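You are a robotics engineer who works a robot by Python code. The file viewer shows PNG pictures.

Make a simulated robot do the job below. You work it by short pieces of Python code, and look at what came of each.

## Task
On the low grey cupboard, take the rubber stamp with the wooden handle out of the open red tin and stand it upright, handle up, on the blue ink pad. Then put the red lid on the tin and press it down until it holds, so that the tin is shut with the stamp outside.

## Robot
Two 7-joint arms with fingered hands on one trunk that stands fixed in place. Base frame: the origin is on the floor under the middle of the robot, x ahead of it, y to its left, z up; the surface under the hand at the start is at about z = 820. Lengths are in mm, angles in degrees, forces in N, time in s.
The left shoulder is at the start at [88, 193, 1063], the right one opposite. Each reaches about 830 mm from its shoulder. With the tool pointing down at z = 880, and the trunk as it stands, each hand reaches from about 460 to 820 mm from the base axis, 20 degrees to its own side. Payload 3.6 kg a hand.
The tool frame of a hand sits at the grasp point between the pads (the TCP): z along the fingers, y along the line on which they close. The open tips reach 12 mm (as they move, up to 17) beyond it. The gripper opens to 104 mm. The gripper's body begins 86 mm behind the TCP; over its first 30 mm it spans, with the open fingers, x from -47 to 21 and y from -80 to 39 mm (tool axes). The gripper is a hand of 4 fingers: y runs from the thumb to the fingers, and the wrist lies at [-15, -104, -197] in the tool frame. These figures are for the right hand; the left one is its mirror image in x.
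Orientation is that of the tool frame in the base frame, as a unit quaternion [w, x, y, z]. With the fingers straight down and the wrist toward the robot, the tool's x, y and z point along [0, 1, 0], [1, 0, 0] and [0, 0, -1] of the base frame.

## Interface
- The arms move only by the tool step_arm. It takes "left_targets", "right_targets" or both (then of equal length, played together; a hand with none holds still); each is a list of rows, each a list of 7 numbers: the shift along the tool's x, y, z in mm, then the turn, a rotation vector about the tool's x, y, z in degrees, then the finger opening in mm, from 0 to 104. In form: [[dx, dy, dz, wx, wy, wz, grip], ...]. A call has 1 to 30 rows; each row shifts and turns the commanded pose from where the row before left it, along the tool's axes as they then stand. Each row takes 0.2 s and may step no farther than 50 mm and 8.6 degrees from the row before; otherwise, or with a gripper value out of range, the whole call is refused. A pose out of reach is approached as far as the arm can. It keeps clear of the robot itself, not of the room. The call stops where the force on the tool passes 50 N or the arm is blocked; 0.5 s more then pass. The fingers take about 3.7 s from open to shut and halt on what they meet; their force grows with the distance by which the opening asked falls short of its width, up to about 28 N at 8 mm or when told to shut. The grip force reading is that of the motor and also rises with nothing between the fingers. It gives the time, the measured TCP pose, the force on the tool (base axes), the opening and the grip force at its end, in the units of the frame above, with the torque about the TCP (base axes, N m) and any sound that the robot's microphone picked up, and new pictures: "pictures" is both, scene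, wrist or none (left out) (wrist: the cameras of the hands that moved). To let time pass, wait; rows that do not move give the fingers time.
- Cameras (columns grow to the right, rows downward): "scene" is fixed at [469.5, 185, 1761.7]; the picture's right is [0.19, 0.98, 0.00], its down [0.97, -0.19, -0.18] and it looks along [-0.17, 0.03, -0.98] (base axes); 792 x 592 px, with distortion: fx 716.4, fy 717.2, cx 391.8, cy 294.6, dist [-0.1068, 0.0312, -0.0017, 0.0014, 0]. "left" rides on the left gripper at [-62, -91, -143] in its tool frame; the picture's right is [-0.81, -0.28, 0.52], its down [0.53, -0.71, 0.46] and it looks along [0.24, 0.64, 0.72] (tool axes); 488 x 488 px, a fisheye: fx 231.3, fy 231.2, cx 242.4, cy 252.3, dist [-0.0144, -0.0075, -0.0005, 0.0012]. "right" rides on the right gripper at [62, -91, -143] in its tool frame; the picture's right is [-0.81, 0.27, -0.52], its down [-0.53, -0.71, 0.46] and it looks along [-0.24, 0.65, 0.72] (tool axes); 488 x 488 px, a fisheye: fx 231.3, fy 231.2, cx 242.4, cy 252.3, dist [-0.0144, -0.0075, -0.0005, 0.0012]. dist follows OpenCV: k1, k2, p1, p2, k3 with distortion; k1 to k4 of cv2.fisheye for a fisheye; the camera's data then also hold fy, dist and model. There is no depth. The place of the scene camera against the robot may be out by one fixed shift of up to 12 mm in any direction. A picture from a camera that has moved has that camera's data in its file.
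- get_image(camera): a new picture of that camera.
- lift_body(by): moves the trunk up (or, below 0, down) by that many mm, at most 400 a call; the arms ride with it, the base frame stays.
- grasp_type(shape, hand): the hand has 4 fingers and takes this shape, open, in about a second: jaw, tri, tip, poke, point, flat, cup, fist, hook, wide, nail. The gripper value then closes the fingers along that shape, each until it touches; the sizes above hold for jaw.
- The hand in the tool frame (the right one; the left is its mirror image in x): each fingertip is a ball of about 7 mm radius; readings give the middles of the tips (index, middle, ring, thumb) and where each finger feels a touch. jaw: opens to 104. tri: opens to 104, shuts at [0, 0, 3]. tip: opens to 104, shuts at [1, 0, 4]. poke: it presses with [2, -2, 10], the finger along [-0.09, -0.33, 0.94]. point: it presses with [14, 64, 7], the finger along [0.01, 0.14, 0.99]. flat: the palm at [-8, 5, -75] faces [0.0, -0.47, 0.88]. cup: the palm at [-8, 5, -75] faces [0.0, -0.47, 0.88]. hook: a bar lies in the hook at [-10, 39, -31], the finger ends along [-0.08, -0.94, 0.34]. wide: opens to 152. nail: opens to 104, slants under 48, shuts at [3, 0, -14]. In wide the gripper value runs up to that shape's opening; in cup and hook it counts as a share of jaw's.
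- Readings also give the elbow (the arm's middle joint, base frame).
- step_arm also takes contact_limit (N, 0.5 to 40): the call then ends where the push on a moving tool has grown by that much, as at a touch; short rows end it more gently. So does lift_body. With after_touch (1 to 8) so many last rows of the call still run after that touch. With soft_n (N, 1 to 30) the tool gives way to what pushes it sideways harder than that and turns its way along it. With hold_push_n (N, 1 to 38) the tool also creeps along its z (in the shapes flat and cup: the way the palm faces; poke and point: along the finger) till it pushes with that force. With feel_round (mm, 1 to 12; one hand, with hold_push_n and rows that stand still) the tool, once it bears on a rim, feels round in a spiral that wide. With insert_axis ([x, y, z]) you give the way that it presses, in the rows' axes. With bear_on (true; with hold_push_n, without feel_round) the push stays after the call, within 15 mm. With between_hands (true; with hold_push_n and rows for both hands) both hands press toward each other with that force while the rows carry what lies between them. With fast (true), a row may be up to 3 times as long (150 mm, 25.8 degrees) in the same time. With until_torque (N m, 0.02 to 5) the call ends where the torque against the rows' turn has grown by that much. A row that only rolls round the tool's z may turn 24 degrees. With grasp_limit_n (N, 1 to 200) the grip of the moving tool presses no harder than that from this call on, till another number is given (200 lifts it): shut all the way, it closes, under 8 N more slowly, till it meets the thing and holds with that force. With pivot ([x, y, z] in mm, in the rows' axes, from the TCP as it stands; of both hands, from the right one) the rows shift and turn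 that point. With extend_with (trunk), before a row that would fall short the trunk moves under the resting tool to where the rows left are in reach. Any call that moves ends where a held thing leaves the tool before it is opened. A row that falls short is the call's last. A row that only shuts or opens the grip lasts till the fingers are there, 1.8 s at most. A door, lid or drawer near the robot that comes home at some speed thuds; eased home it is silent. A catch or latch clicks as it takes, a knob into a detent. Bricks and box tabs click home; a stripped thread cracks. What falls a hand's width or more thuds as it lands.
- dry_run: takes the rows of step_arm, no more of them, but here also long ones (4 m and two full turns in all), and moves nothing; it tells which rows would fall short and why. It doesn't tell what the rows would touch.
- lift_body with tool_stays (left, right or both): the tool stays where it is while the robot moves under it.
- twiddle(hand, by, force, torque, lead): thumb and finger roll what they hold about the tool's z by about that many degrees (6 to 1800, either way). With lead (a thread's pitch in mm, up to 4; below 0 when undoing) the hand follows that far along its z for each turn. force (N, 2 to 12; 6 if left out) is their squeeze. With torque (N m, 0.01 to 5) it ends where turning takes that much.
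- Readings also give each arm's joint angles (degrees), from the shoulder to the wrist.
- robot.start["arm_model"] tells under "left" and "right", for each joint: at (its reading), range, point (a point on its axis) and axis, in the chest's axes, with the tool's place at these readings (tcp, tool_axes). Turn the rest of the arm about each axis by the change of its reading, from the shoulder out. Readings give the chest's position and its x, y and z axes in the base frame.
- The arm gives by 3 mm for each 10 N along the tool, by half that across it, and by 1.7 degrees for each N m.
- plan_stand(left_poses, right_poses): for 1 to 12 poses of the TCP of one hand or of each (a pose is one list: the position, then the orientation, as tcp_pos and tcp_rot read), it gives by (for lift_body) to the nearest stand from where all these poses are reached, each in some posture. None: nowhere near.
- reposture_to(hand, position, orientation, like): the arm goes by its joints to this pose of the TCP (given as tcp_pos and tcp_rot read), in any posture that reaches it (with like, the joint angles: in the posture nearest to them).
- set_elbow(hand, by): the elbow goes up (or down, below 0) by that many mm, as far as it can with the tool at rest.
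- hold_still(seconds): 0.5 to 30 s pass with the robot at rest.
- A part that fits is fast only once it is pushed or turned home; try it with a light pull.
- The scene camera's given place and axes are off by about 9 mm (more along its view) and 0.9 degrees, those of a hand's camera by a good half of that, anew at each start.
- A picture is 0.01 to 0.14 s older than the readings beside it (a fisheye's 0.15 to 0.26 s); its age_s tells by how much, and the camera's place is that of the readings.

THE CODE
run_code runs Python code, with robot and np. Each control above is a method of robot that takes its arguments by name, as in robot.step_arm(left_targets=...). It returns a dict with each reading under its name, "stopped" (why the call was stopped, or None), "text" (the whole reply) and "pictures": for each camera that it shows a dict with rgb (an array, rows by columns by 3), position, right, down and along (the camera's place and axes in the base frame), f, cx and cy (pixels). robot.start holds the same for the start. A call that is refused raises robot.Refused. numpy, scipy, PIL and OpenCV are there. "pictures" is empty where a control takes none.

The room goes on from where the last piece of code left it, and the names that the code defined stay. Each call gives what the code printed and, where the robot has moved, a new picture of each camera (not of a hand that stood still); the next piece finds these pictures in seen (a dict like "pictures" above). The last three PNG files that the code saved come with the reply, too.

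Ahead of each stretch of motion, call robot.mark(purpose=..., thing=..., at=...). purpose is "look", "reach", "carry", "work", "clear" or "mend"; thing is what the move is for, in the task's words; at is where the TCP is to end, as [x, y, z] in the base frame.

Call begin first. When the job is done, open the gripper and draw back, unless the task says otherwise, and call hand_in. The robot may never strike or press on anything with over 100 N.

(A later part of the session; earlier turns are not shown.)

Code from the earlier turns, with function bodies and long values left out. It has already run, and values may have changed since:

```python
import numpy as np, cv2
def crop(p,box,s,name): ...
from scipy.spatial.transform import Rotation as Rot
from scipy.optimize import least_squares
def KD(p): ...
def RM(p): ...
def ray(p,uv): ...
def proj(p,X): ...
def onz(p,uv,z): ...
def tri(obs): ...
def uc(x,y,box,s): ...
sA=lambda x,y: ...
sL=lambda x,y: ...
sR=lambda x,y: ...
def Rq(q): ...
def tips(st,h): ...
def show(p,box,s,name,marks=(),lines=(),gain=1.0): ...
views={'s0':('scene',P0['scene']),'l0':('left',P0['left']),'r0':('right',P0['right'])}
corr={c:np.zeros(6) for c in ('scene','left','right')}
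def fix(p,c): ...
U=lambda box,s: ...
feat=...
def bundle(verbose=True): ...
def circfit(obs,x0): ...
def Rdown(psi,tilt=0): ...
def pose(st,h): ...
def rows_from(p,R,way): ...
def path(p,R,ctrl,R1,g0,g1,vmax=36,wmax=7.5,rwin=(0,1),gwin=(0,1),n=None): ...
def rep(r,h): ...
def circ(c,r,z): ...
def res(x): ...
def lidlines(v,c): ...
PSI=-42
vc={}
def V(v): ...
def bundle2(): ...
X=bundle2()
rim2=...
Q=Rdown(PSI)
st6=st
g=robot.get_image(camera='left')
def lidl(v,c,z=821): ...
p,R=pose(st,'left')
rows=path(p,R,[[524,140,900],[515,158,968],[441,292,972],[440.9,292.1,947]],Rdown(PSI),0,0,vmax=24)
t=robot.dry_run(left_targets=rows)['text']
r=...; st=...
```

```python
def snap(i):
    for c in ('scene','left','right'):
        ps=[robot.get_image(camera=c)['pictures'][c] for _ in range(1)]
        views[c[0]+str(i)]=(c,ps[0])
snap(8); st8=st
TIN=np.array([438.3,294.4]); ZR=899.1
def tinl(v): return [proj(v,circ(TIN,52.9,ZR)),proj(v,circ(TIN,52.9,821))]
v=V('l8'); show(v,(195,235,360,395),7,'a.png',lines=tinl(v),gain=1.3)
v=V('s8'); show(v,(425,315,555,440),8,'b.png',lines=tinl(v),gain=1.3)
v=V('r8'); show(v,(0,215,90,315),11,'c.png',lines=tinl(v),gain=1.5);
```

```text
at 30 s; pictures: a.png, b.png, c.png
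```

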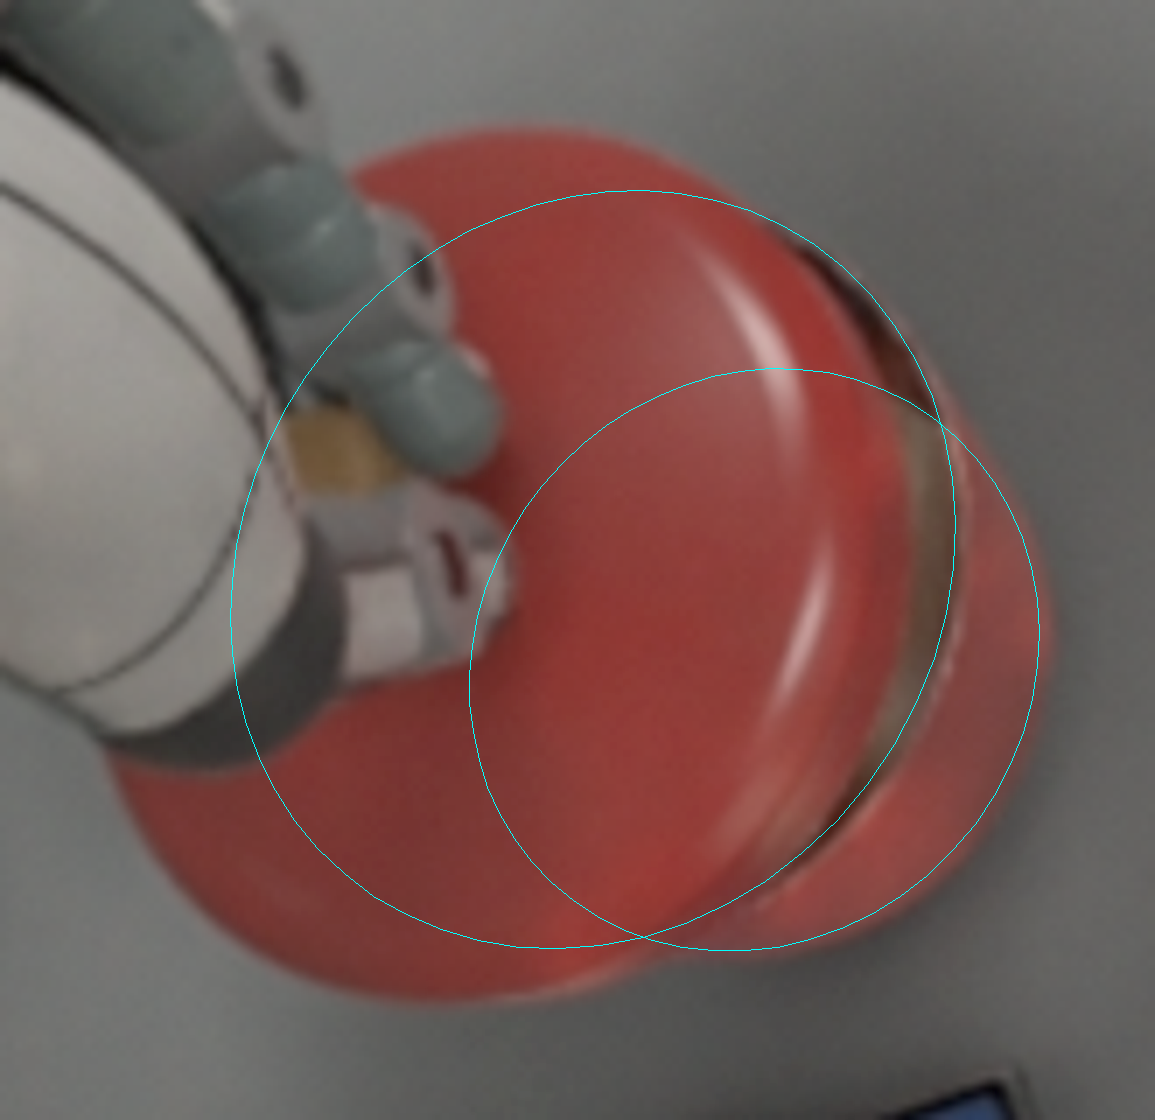

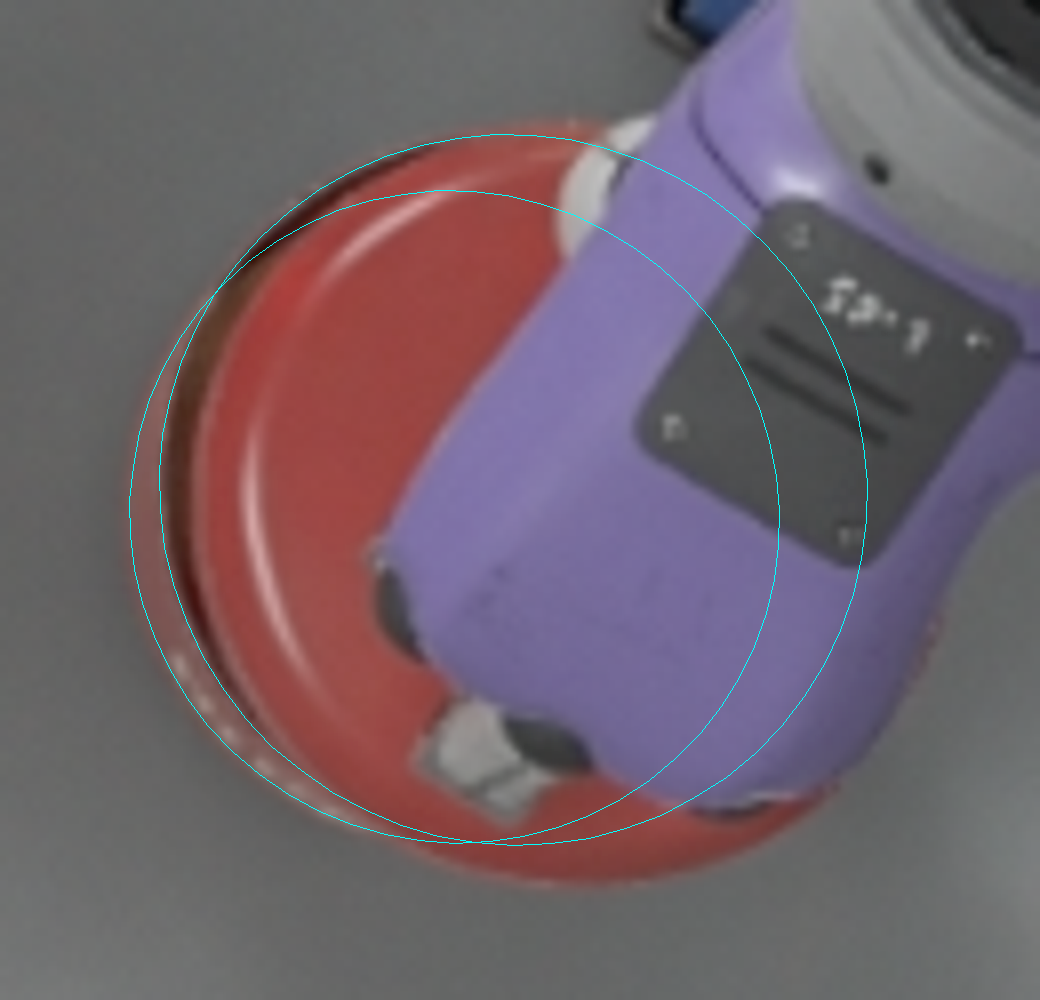

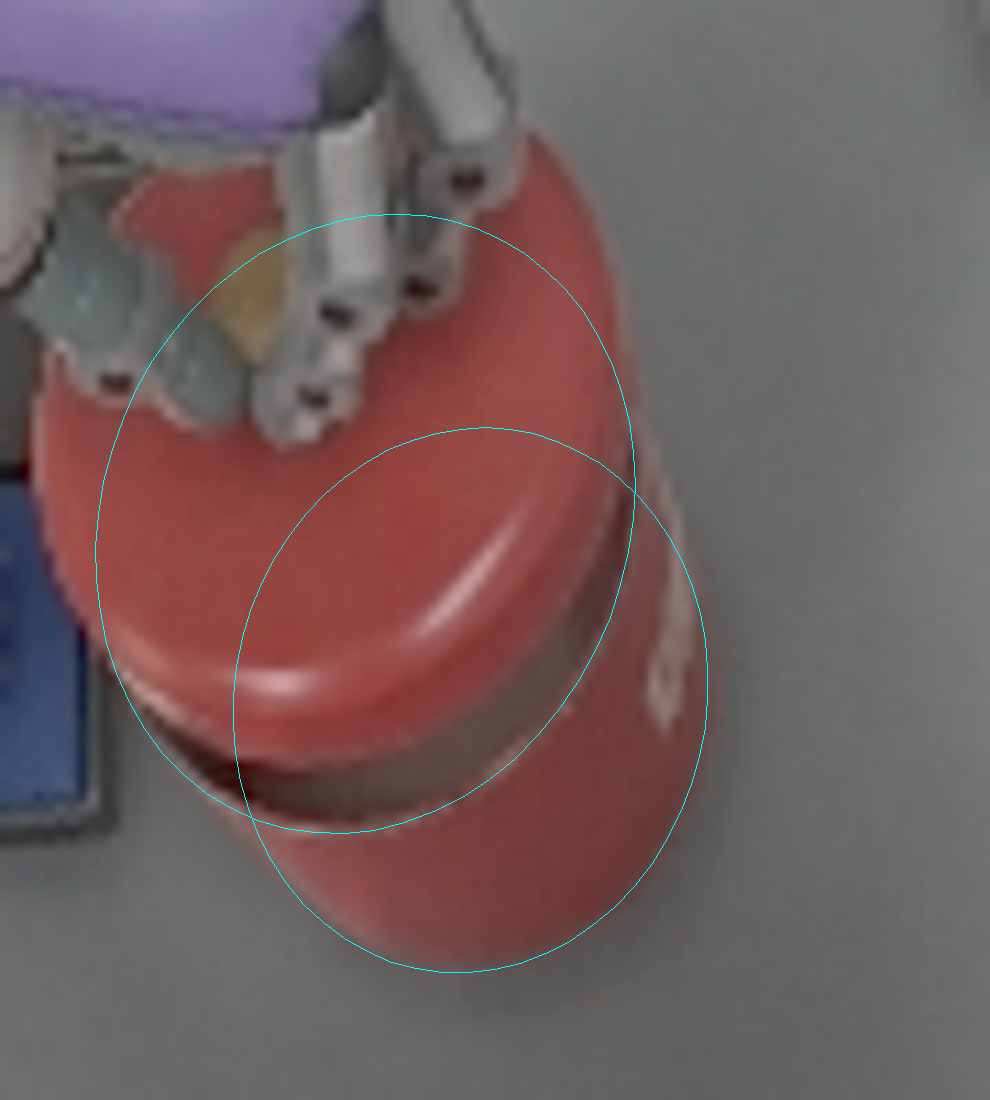

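```python
from scipy.spatial import ConvexHull
from scipy.ndimage import map_coordinates
TH=np.linspace(0,2*np.pi,180,endpoint=False)
def lidpts(x,sh):
    Rr,h1,rf=sh
    prof=[(Rr,0),(Rr,h1)]+[(Rr-rf+rf*np.cos(a),h1+rf*np.sin(a)) for a in np.radians([20,40,60,80])]
    P=np.vstack([np.c_[r*np.cos(TH),r*np.sin(TH),np.full(len(TH),z)] for r,z in prof])
    return P@Rot.from_rotvec(np.radians([x[3],x[4],0])).as_matrix().T+x[:3]
def hull(v,x,sh):
    q=proj(v,lidpts(x,sh)); h=ConvexHull(q); return q[h.vertices],h.equations
def sd(v,x,sh,uv):
    e=hull(v,x,sh)[1]; return (np.array(uv)@e[:,:2].T+e[:,2]).max(axis=1)
def edges(v,x,sh,w=5):
    im=v['rgb'].astype(float); red=im[...,0]-(im[...,1]+im[...,2])/2
    q,e=hull(v,x,sh); c=q.mean(0); out=[]
    for a in np.radians(np.arange(0,360,8)):
        d=np.array([np.cos(a),np.sin(a)]); den=e[:,:2]@d; t=(-(e[:,:2]@c+e[:,2])/den)[den>0].min()
        s=np.arange(-w,w+.01,.1); P=c+np.outer(t+s,d); f=map_coordinates(red,P[:,::-1].T,order=1)
        if f[:10].mean()>35 and abs(f[-10:].mean())<7:
            g=-np.gradient(np.convolve(np.pad(f,7,'edge'),np.ones(15)/15,'valid')); i=g.argmax(); out.append(P[i])
    return np.array(out)
x0=np.array([524.1,140.6,821,0,0.]); sh0=[55.7,13,5]
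E={n:edges(V(n),x0,sh0,4) for n in ('s0','l0','r0','l1','l2','l5')}
def res(z): return np.concatenate([sd(V(n),np.r_[z[:3],0,0],[z[3],z[4],6],E[n]) for n in E])
s=least_squares(res,[524.1,140.6,821,55.7,13],loss='soft_l1',f_scale=.4); print(s.x.round(2),res(s.x).std(),{n:len(E[n]) for n in E})
SH=[s.x[3],s.x[4],6]; LID0=s.x[:3]
L8,S8,R8=U((195,235),7),U((425,315),8),U((0,215),11)
O={'l8':[L8(*a) for a in [(365,162),(440,133),(520,124),(610,136),(700,177),(800,258),(865,350),(903,450),(913,560),(897,680),(855,780),(790,860),(640,965),(560,993),(440,1003),(320,984),(220,928),(150,850),(108,770)]],
's8':[S8(*a) for a in [(570,118),(500,125),(410,155),(320,212),(250,290),(207,390),(192,500),(208,620),(255,720),(420,852),(500,880),(590,888),(690,872),(780,833),(830,795),(942,630)]],
'r8':[R8(*a) for a in [(540,133),(590,195),(620,280),(622,450),(585,565),(520,660),(430,735),(320,767),(220,752),(150,712),(80,625),(45,540),(31,440),(42,360),(140,180)]]}
def lidfit(O,x0):
    res=lambda x:np.concatenate([sd(V(n),x,SH,O[n]) for n in O])
    s=least_squares(res,x0,loss='soft_l1',f_scale=.6); 
    print('lid',s.x.round(1),'rms',res(s.x).std().round(2),'sd',np.sqrt(np.diag(np.linalg.inv(s.jac.T@s.jac))).round(2)*.5); return s.x
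xl=lidfit(O,[440,296,910,0,0])
rim8={'l8':[L8(*a) for a in [(820,245),(900,335),(950,440),(967,540),(950,665),(900,770),(830,850),(765,898)]],
's8':[S8(*a) for a in [(400,146),(290,203),(210,300),(165,420),(165,560),(215,690)]],
'r8':[R8(*a) for a in [(633,500),(605,625),(540,735),(440,810),(330,830),(240,808),(160,748)]]}
print(circfit(rim8,[438,294,899,52.5]))
```

```text
[524.51 140.82 821.83  54.9   12.97] 0.32139301612856264 {'s0': 45, 'l0': 45, 'r0': 45, 'l1': 45, 'l2': 45, 'l5': 36}
lid [442.2 300.2 910.   -2.3  -2. ] rms 0.78 sd [0.275 0.175 0.47  0.865 1.68 ]
(array([438.6, 295.8, 898.8,  54.3]), array([ 0.5, -0.2,  0.2,  0.8,  1.2,  0.9,  0.3, -0.2, -0.2,  0.3, -0.1,
       -0. ,  0.3,  0.8, -0.8, -0.4,  0.3,  0.1, -0.9, -1.4, -1.4]))
at 30 s; pictures: none, as the robot has not moved
```

```python
v=V('l8'); ks=['pa','pb','pc','pd','le','mk','w1','w2','seam','h1','h2']
show(v,(180,370,380,488),6,'a.png',proj(v,np.array([X[k] for k in ks])),gain=1.4)
show(v,(190,110,390,220),6,'b.png',proj(v,np.array([X[k] for k in ks])),gain=1.2)
# has the right camera moved since the start? track patches
def track(a,b,uv,w=9):
    ga=cv2.cvtColor(views[a][1]['rgb'],cv2.COLOR_RGB2GRAY); gb=cv2.cvtColor(views[b][1]['rgb'],cv2.COLOR_RGB2GRAY)
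    gb=np.clip(gb*(np.median(ga)/np.median(gb)),0,255).astype(np.uint8)
    o,_,_=cv2.calcOpticalFlowPyrLK(ga,gb,np.float32(uv).reshape(-1,1,2),None,winSize=(2*w+1,2*w+1),maxLevel=1); return o.reshape(-1,2)
kr=['cb','cr','w1','w2','mk','seam','h1','h2']; u0=np.array([feat[k]['r0'] for k in kr]); u8=track('r0','r8',u0); print((u8-u0).round(2))
print((proj(V('r8'),np.array([X[k] for k in kr]))-u8).round(1))
```

```text
[[ 1.200e-01  5.000e-02]
 [ 5.600e-01  5.000e-02]
 [ 8.000e-02  8.000e-02]
 [ 6.000e-02  1.000e-02]
 [ 1.705e+01 -2.458e+01]
 [ 1.200e-01 -3.000e-02]
 [ 1.900e-01 -1.800e-01]
 [ 9.000e-02 -5.000e-02]]
[[ -0.5   0.5]
 [ -1.5  -0. ]
 [ -0.5   0.4]
 [ -0.2   0.5]
 [-17.8  25.3]
 [ -0.6   0.3]
 [  0.5   0.2]
 [ -0.2  -0.3]]
at 30 s; pictures: a.png, b.png
```

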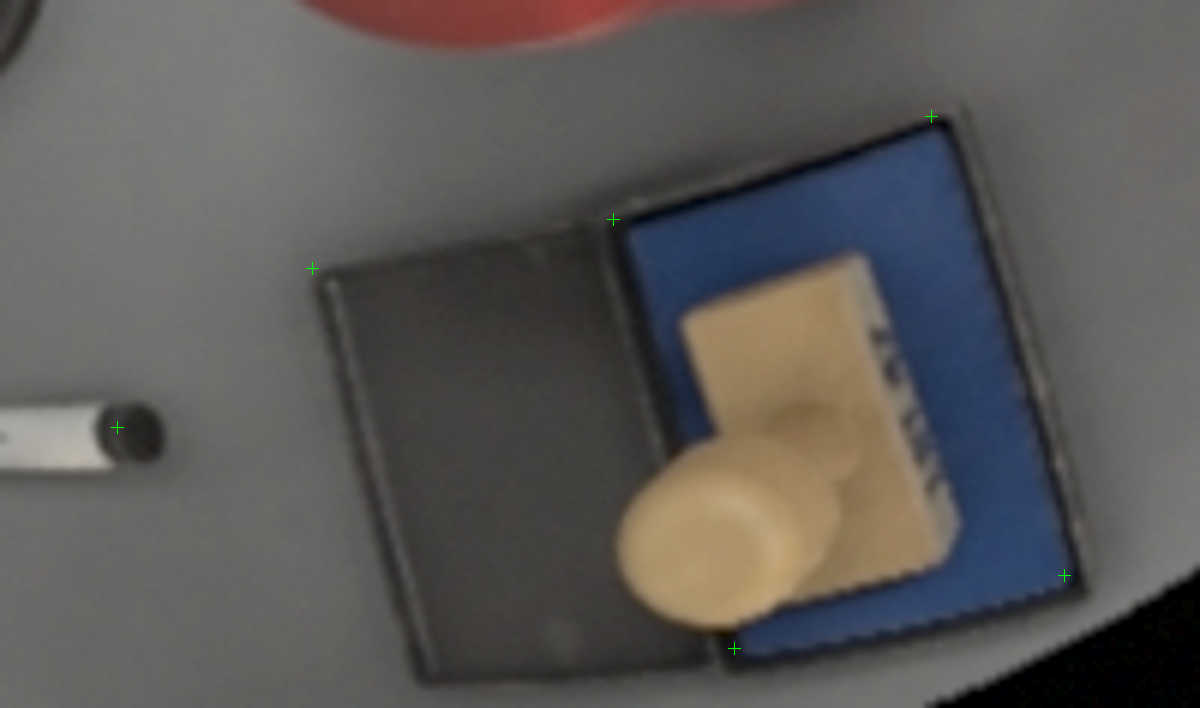

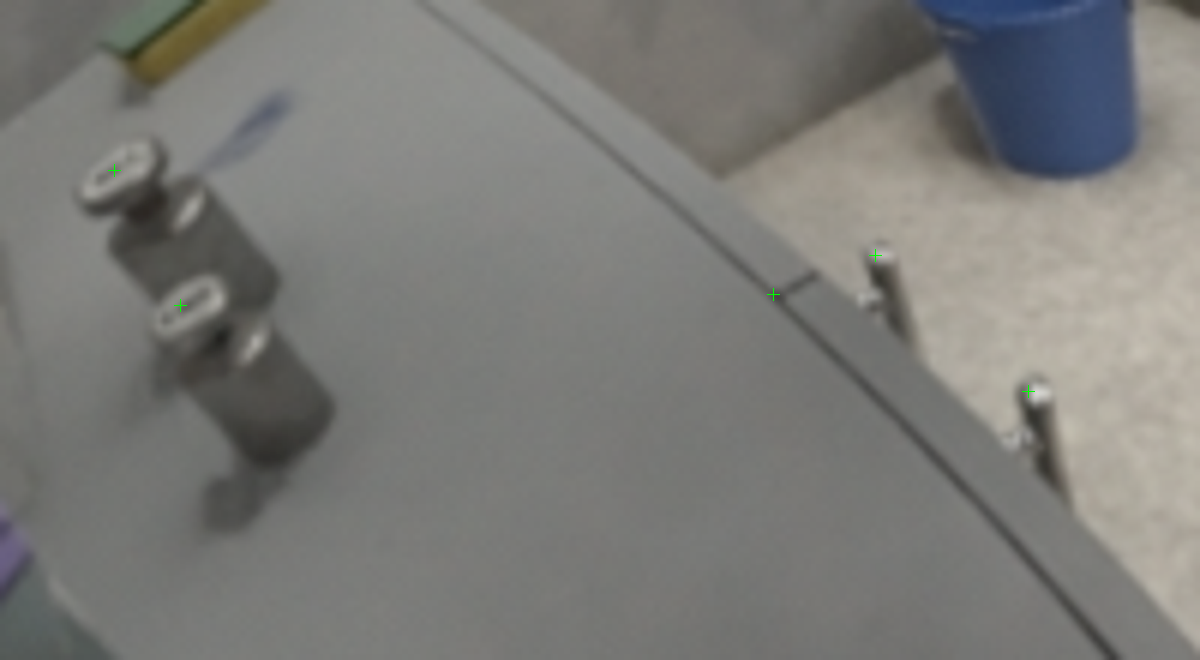

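```python
def resect(n,obs):
    base=fix(views[n][1],corr[views[n][0]]); P=np.array([X[k] for k in obs]); uv=np.array(list(obs.values()))
    f=lambda d:np.r_[((proj(fix(base,d),P)-uv)/.5).ravel(),d/[1,1,1,.2,.2,.2]]
    s=least_squares(f,np.zeros(6)); vc[n]=s.x; print(n,s.x.round(2),(f(s.x)[:-6].std()*.5).round(2))
a_,b_=U((180,370),6),U((190,110),6)
resect('l8',{'pa':a_(942,122),'pb':a_(624,227),'pc':a_(740,659),'pd':a_(1076,583),'le':a_(322,277),'mk':a_(128,433),'spot':a_(563,638),'w1':b_(188,307),'w2':b_(117,171),'seam':b_(780,297),'h1':b_(880,254),'h2':b_(1036,392)})
resect('r8',{k:feat[k]['r0']+[.1,0] for k in feat if 'r0' in feat[k]})
tin8=circfit(rim8,[438,294,899,52.5]); print(tin8)
print(circfit({**rim2,**rim8},[438,294,899,52.5])[0])
def refine(v,x,pts,w=2.5):
    im=v['rgb'].astype(float); red=im[...,0]-(im[...,1]+im[...,2])/2
    q,e=hull(v,x,SH); out=[]
    for u in pts:
        d=e[(e[:,:2]@u+e[:,2]).argmax(),:2]; s=np.arange(-w,w+.01,.1); P=u+np.outer(s,d); tt=np.array([-d[1],d[0]])
        f=np.mean([map_coordinates(red,(P+k*tt)[:,::-1].T,order=1) for k in (-1.5,0,1.5)],axis=0)
        g=-np.gradient(np.convolve(np.pad(f,7,'edge'),np.ones(15)/15,'valid')); out.append(P[g.argmax()])
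    return np.array(out)
O2={n:refine(V(n),xl,O[n]) for n in O}
xl=lidfit(O,xl); xl2=lidfit(O2,xl)
for n in O2: print(n,sd(V(n),xl2,SH,O2[n]).round(1))
def lidov(v,x):
    q=hull(v,x,SH)[0]; Q=Rot.from_rotvec(np.radians([x[3],x[4],0])).as_matrix()
    return [np.vstack([q,q[:1]]),proj(v,circ([0,0],11,37.5)@Q.T+x[:3])]
for n,box,s_,f in (('l8',(195,235,360,395),7,'a.png'),('s8',(425,315,555,440),8,'b.png'),('r8',(0,215,90,315),11,'c.png')):
    show(V(n),box,s_,f,O2[n],lidov(V(n),xl2),gain=1.3)
```

```text
l8 [-0.49 -0.45  1.35  0.11 -0.24  0.1 ] 0.29
r8 [-0.11  0.05 -0.27 -0.   -0.09 -0.1 ] 0.34
(array([438. , 294.4, 899.6,  52.9]), array([-0.1, -1.3, -1.1, -0.5, -0. ,  0.1, -0.1, -0.3,  0.4,  0.6, -0.1,
       -0.1,  0.4,  1.2, -0.8, -0.5,  0.5,  0.7,  0.2,  0.2,  0.7]))
[438.2 294.4 899.1  52.7]
lid [ 4.427e+02  2.999e+02  9.115e+02 -2.200e+00 -1.000e-01] rms 0.41 sd [0.26  0.14  0.415 0.695 1.205]
lid [442.9 300.1 911.2  -2.8   1.1] rms 0.3 sd [0.2   0.125 0.36  0.635 0.935]
l8 [ 0.  -0.  -0.1 -0.1 -0.1  0.1  0.   0.1  0.2  0.2  0.2 -0.7  0.2 -0.3
 -0.1  0.  -0.2 -0.3 -0.1]
s8 [-0.1  0.   0.3  0.5  0.3  0.  -0.2  0.2 -0.6  0.2  0.1  0.1 -0.1  0.1
  0.9  1. ]
r8 [ 0.7  0.3  0.   0.  -0.1 -0.1  0.   0.   0.1 -0.1  0.2  0.   0.2  0.7
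  0.1]
at 30 s; pictures: a.png, b.png, c.png
```

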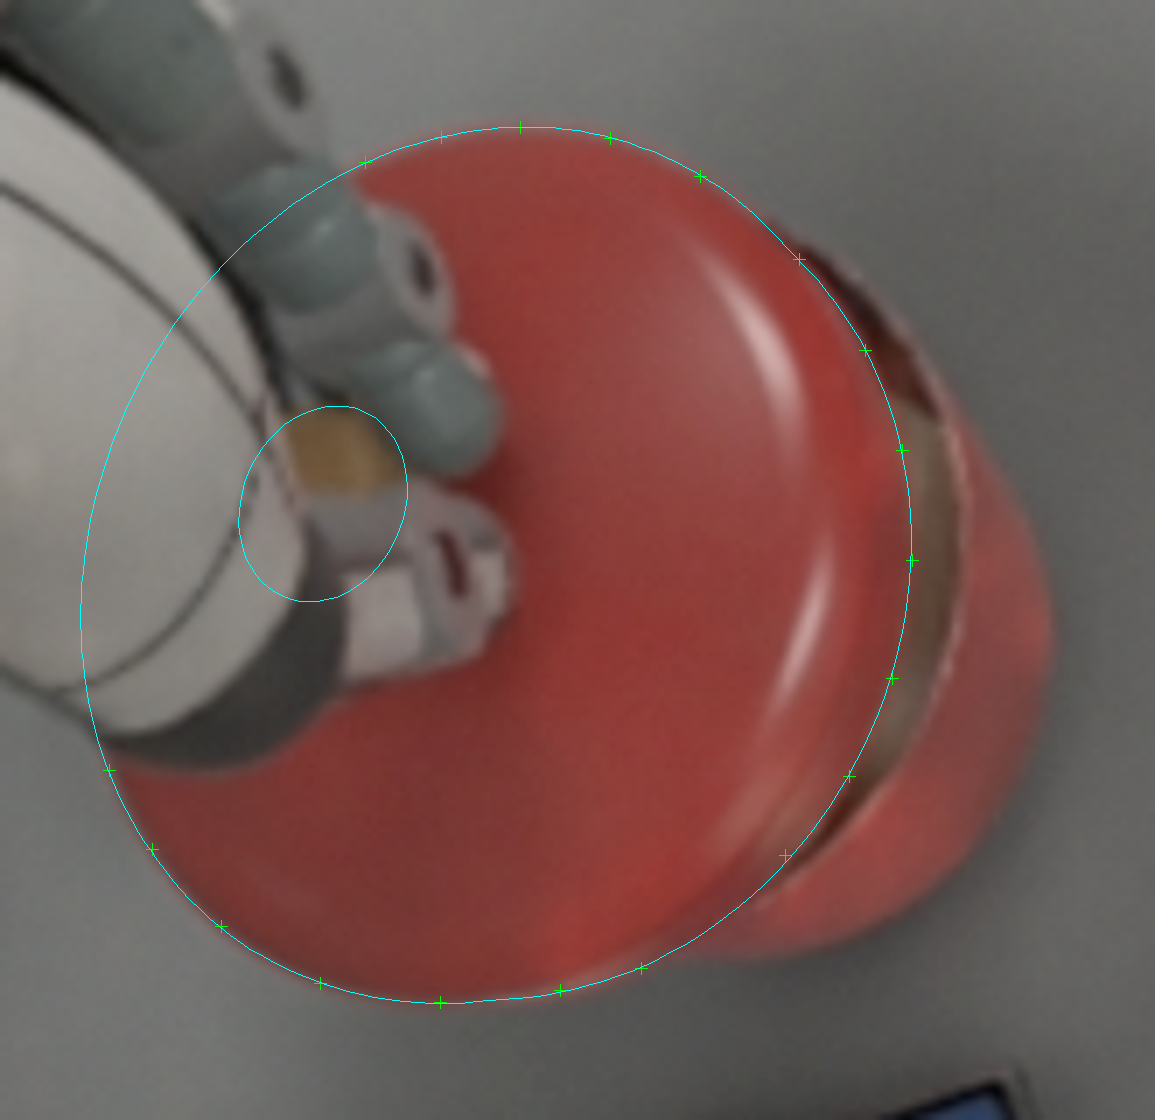

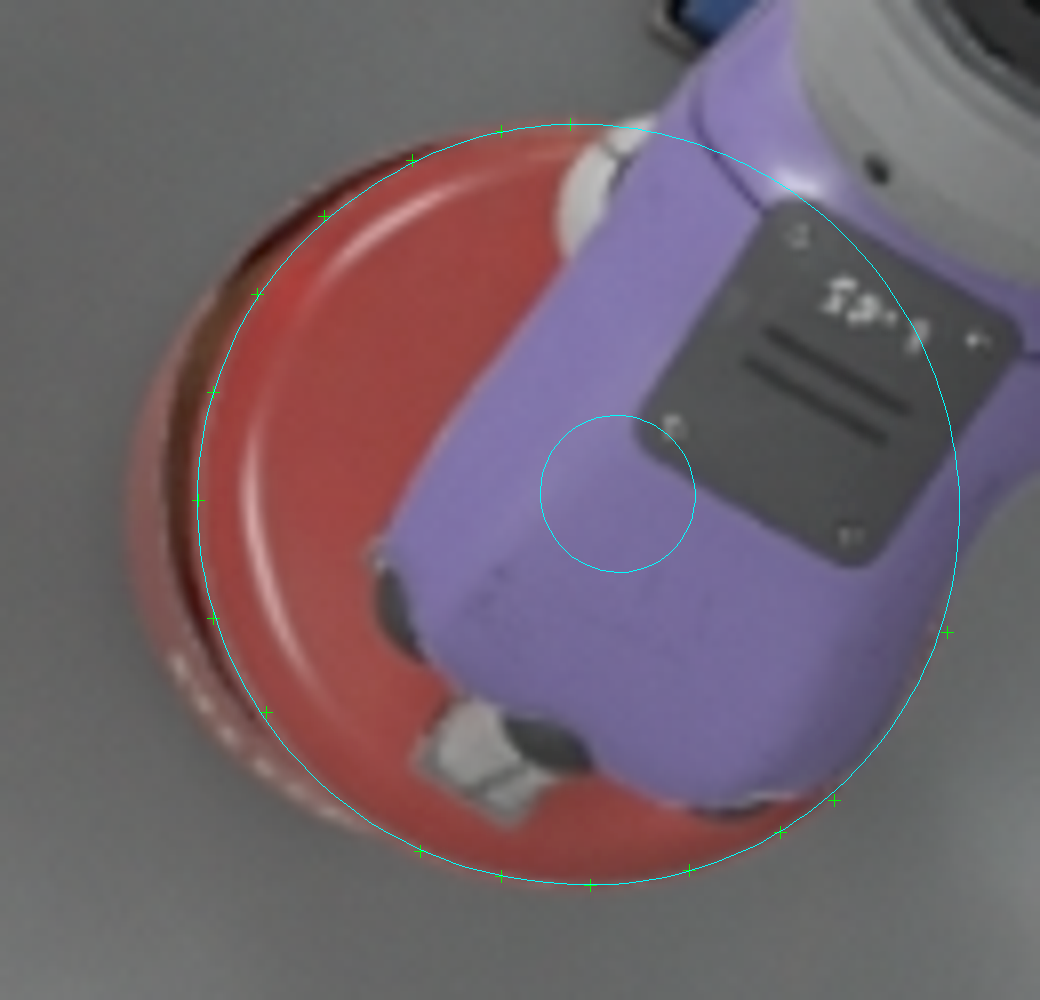

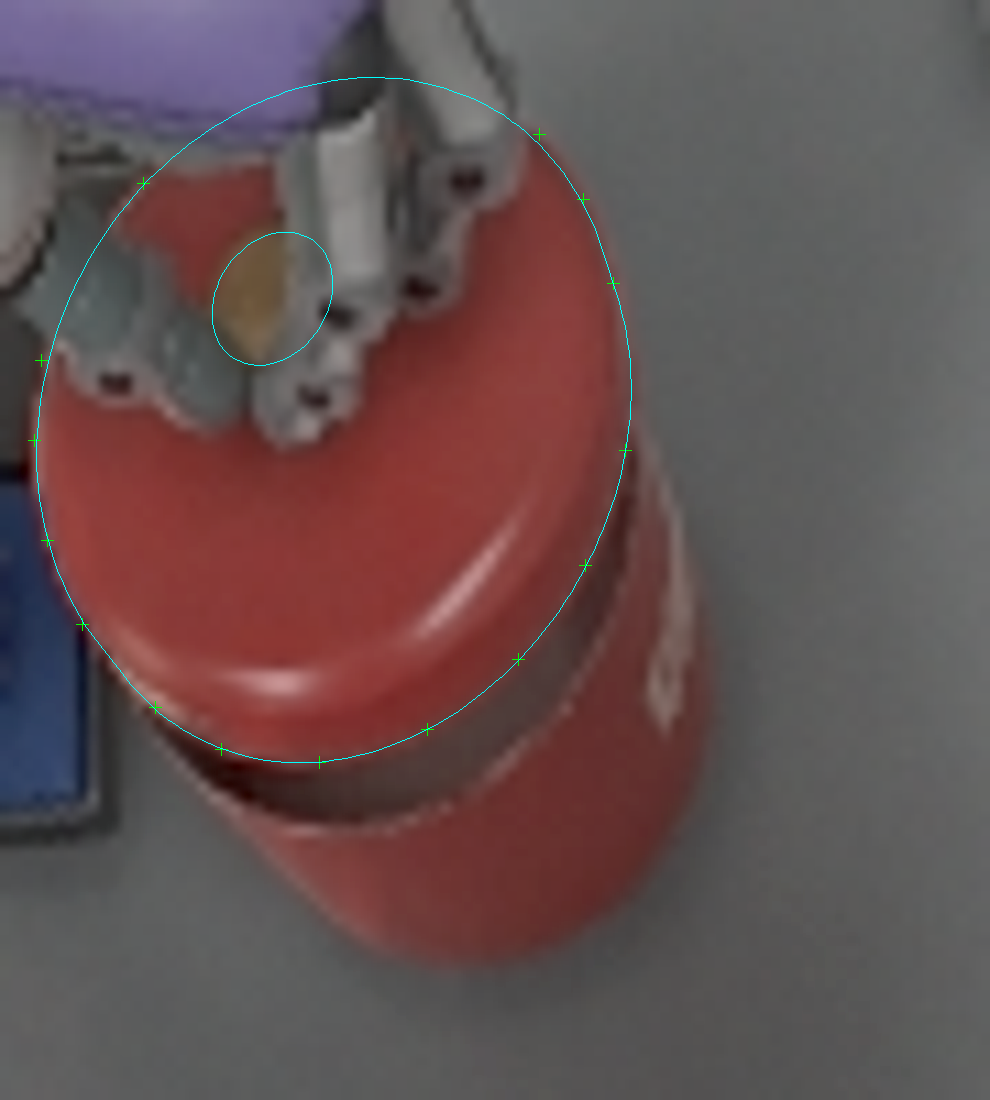

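```python
p,R=pose(st,'left'); c0=np.array([442.8,300.0,911.3]); dR=Rot.from_rotvec(np.radians([2.6,-.7,0])).as_matrix()
TIN=np.array([438.1,294.4]); off=dR@(p-c0); R1=dR@R
way=[(np.r_[TIN,z]+off,R1,0) for z in (907,904,902,900.5,899,897.5,896,894.5,893,891.5,890,888.5,887,885.5)]
robot.mark(purpose='carry',thing='red lid',at=[float(v) for v in (np.r_[TIN,892]+off).round(1)])
r=robot.step_arm(left_targets=rows_from(p,R,way),contact_limit=4); rep(r,'left'); st=r
snap(9); vc['r9']=vc['r8']; vc['l9']=vc['l8']
p9,R9=pose(st,'left'); cl=p9+R9@R.T@(c0-p); print('lid expected',cl.round(1))
BOX=(('l',(195,235,370,405),7,'a.png'),('s',(425,315,555,440),8,'b.png'),('r',(0,215,90,315),11,'c.png'))
for n,box,s_,f in BOX: show(V(n+'9'),box,s_,f,lines=lidov(V(n+'9'),np.r_[TIN,cl[2],0,0])+tinl(V(n+'9'))[1:],gain=1.3)
```

```text
clock: 31.8
left_tcp_pos: [435.1, 284.8, 936.4]
left_tcp_rot: [-0.018, 0.913, 0.406, 0.014]
left_wrist_force: [-0.5, 0.2, 0.6]
left_moment: [-0.04, 0.03, -0.02]
left_finger_gap: 7.5
left_grasp_force: 15.5
left_shape: tri
left_fingertips: [[-5.6, -4.2, -0.2], [10.6, 7.9, 4.5], [24.6, -4.0, -64.4], [0.9, -15.5, 1.4]]
left_touch: [[-0.1, -3.6, -0.4], [9.8, 5.6, 6.3], -, [1.9, -14.7, 2.4]]
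left_joint angles: [13.1, 92.7, 35.3, 124.6, 101.2, -64.0, -6.2]
left_elbow: [122.1, 501.2, 1082.0]
left joints allow a turn about the tool's z of: [180.0, -160.0]
trunk travel left (down, up): [-291.0, 245.0]
chest position: [72.0, -1.3, 1073.2]
chest axes: [[0.8224, 0.0, -0.5689], [0.0, 1.0, 0.0], [0.5689, 0.0, 0.8224]]
stopped in row 7 (left hand): the force on the tool changed by as much as was asked; the commanded pose now lies on the row's line, as far along as the tool got
stopped stopped in row 7 (left hand): the force on the tool changed by as much as was asked; the commanded pose now lies on the row's line, as far along as the tool got
lid expected [439.  293.6 900.5]
at 32 s; pictures: scene, left, a.png, b.png, c.png
```

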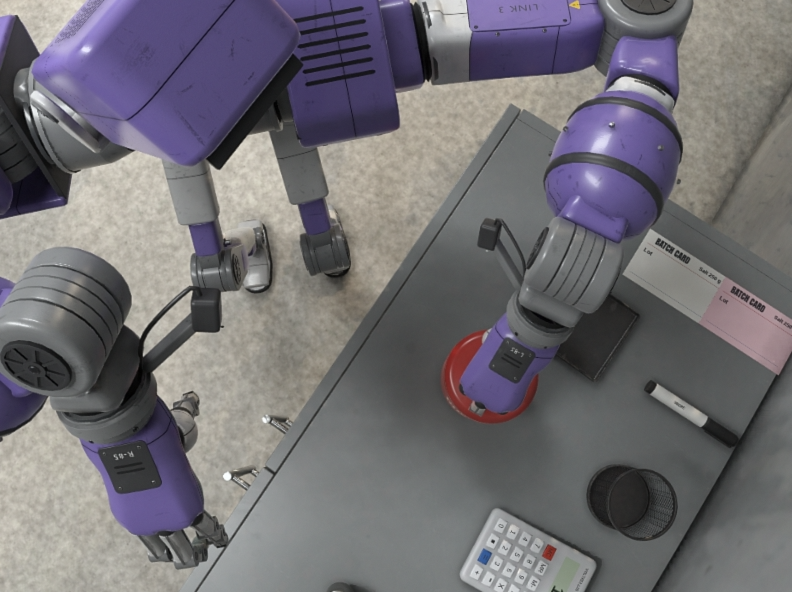

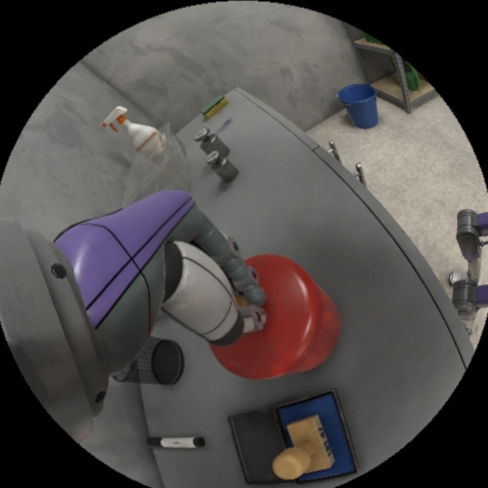

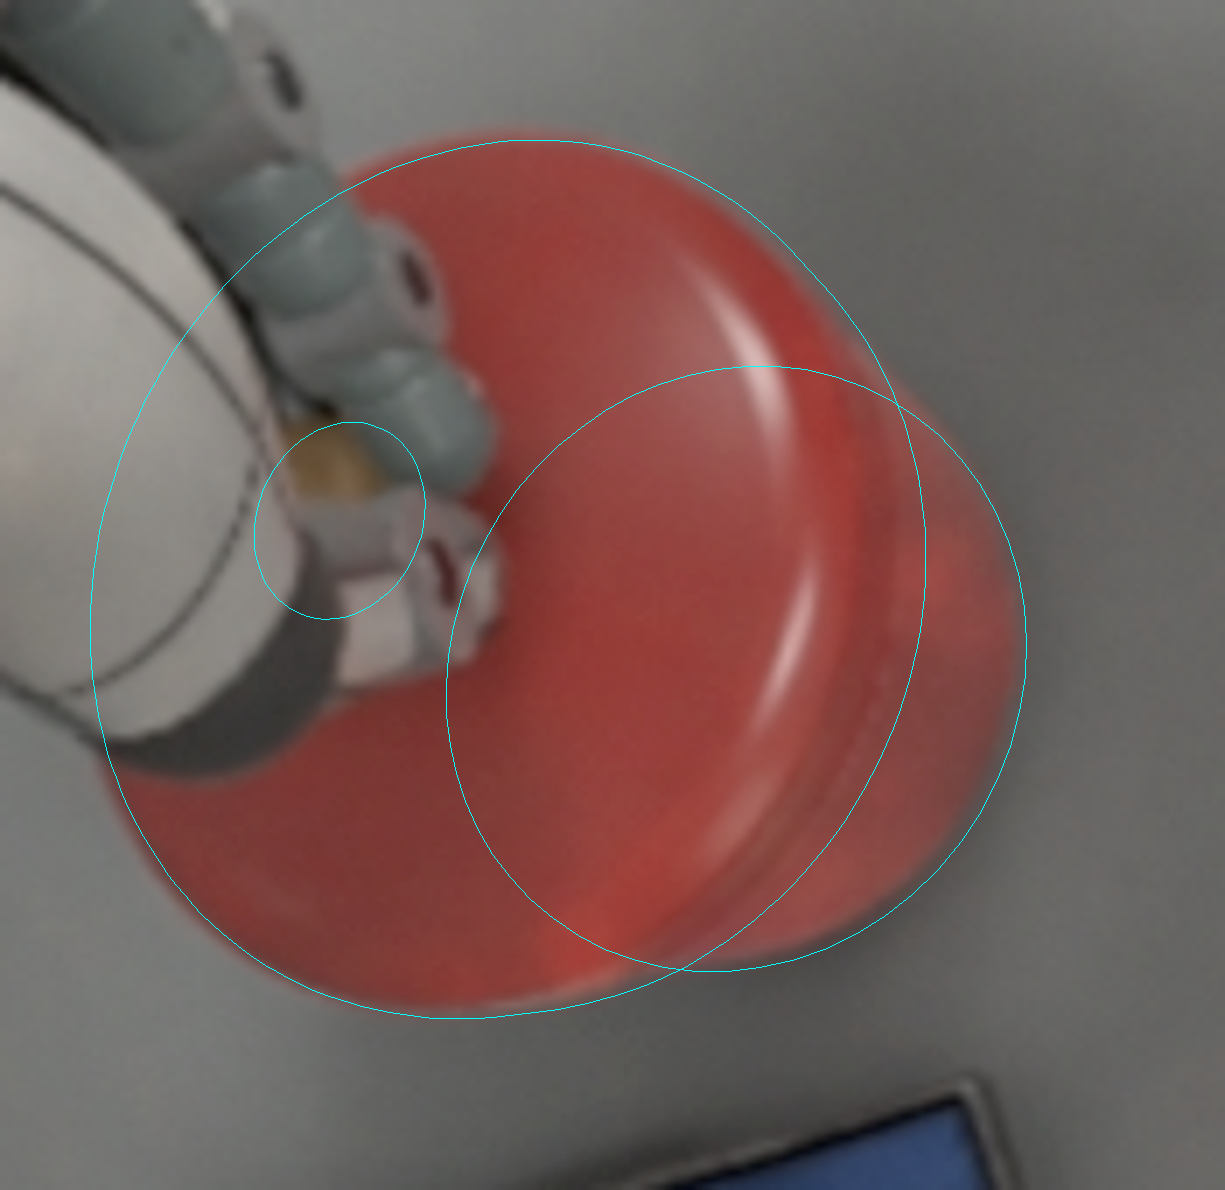

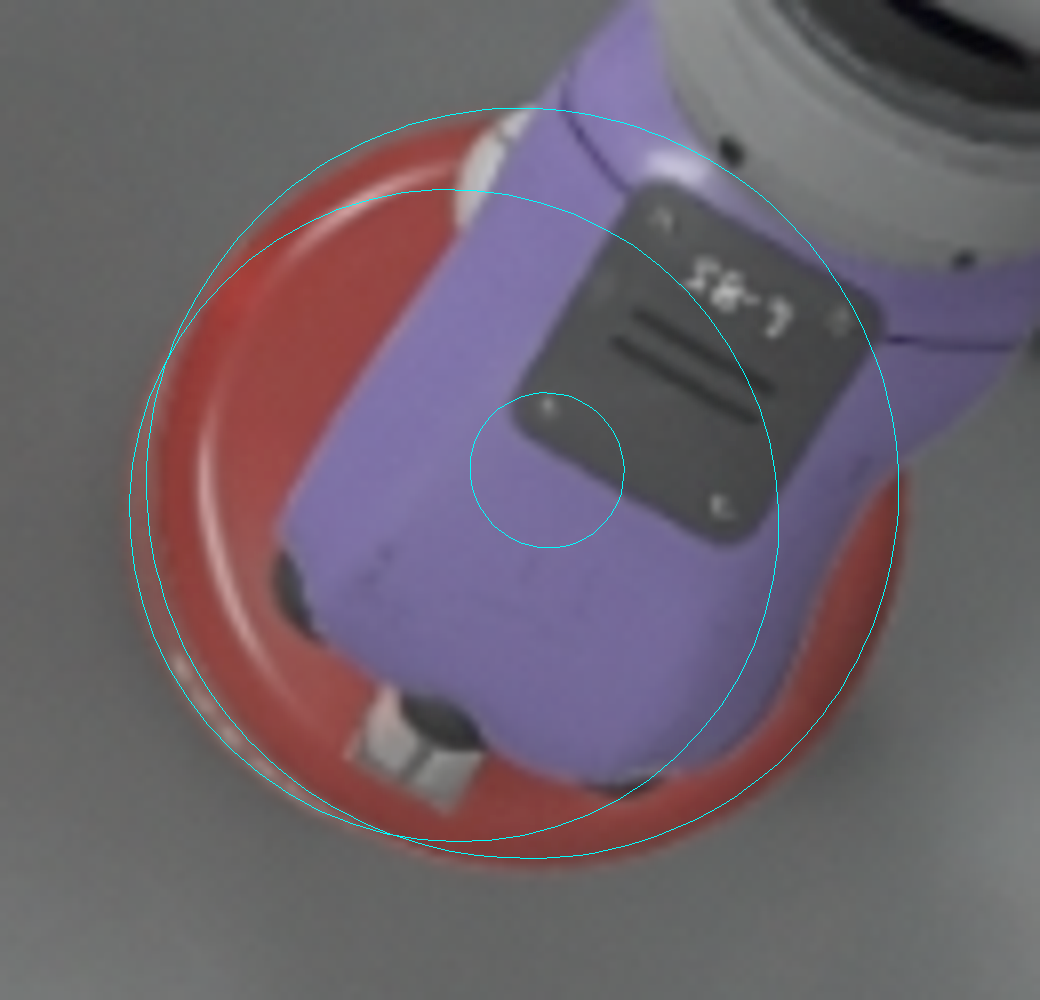

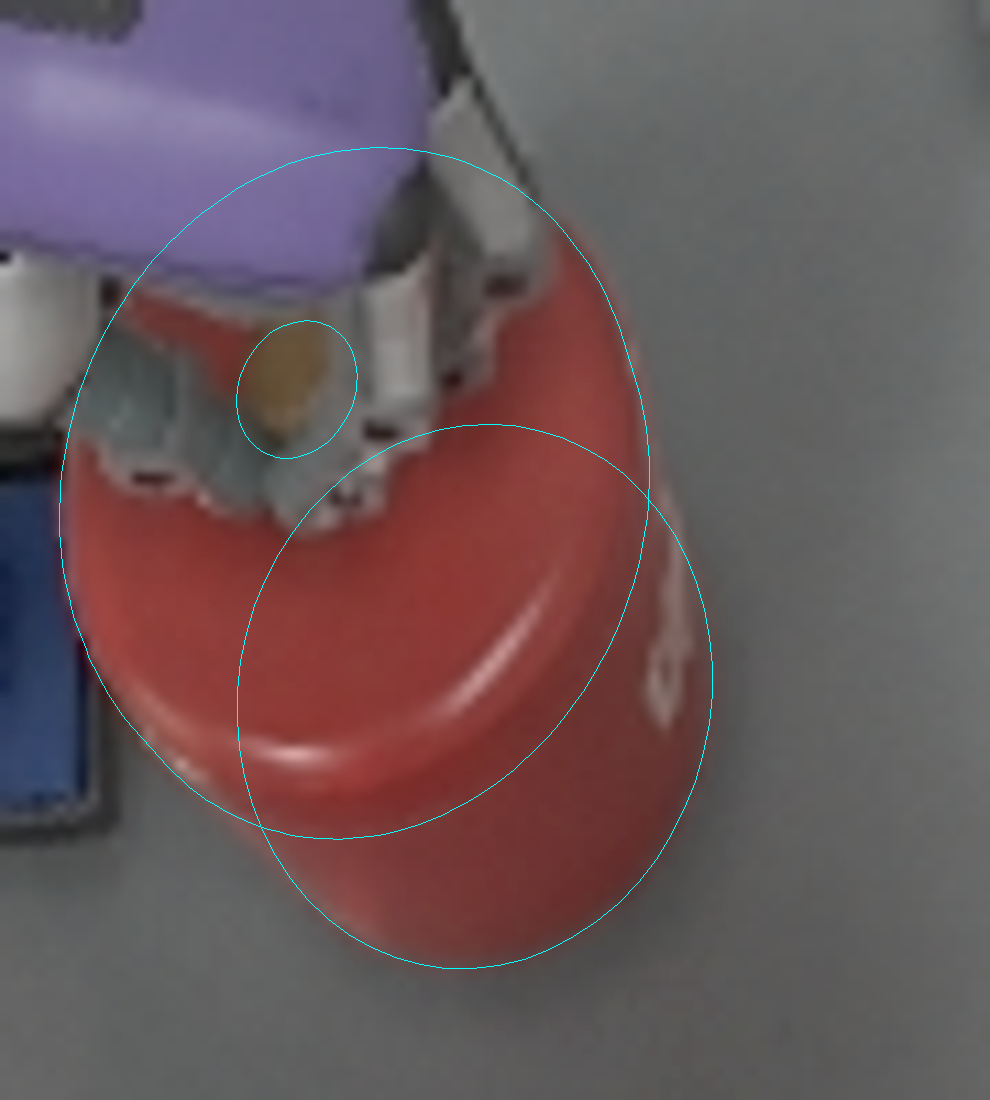

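```python
def trackfeat(a,b,obs,w=8):
    ga=cv2.cvtColor(views[a][1]['rgb'],cv2.COLOR_RGB2GRAY); gb=cv2.cvtColor(views[b][1]['rgb'],cv2.COLOR_RGB2GRAY)
    gb=np.clip(gb*(np.median(ga)/np.median(gb)),0,255).astype(np.uint8)
    ks=list(obs); u=np.float32([obs[k] for k in ks]).reshape(-1,1,2); g=np.float32(proj(V(b),np.array([X[k] for k in ks]))).reshape(-1,1,2); g0=g.copy()
    o,ok,_=cv2.calcOpticalFlowPyrLK(ga,gb,u,g,winSize=(2*w+1,2*w+1),maxLevel=0,flags=cv2.OPTFLOW_USE_INITIAL_FLOW)
    return {k:o[i,0] for i,k in enumerate(ks) if ok[i] and np.linalg.norm(o[i]-g0[i])<5}
OB8={'pa':a_(942,122),'pb':a_(624,227),'pd':a_(1076,583),'le':a_(322,277),'mk':a_(128,433),'w1':b_(188,307),'w2':b_(117,171),'seam':b_(780,297),'h1':b_(880,254),'h2':b_(1036,392)}
o=trackfeat('l8','l9',OB8,5); print(list(o)); resect('l9',o)
O={'l9':refine(V('l9'),np.r_[TIN,900,0,0],[L8(*a) for a in [(365,165),(440,136),(520,128),(610,142),(700,187),(790,265),(560,993),(440,1008),(320,990),(220,938),(150,865),(106,780)]]),
's9':refine(V('s9'),np.r_[TIN,900,0,0],[S8(*a) for a in [(470,122),(400,143),(320,187),(250,250),(205,310),(440,858),(520,871),(600,867),(690,838),(780,780),(850,690),(895,590),(907,510)]]),
'r9':refine(V('r9'),np.r_[TIN,900,0,0],[R8(*a) for a in [(570,220),(605,275),(630,340),(68,480),(70,570),(95,655)]])}
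x9=lidfit(O,np.r_[TIN,900,0,0])
f=lambda z:np.concatenate([sd(V(n),np.r_[z,0,0],SH,O[n]) for n in O]); s=least_squares(f,[439,295,900]); print(s.x.round(1),f(s.x).std())
for n,box,s_,f in BOX[:1]: show(V(n+'9'),box,s_,f,O[n+'9'],lines=lidov(V(n+'9'),x9)+tinl(V(n+'9')),gain=1.3)
show(V('l9'),(290,260,350,385),10,'b.png',gain=1.7)
show(V('s4'),(425,315,555,440),8,'c.png',lines=[proj(V('s4'),circ(TIN,r_,899.2)) for r_ in (50.5,55)],gain=1.3);
```

```text
['pa', 'pb', 'pd', 'le', 'mk', 'w1', 'w2', 'seam', 'h1', 'h2']
l9 [ 0.06  0.11  1.62 -0.1  -0.07  0.11] 0.29
lid [ 4.394e+02  2.952e+02  9.003e+02 -1.000e+00  6.000e-01] rms 0.2 sd [0.24 0.14 0.5  0.89 1.59]
[439.5 295.2 900.2] 0.23119415732731788
at 32 s; pictures: a.png, b.png, c.png
```

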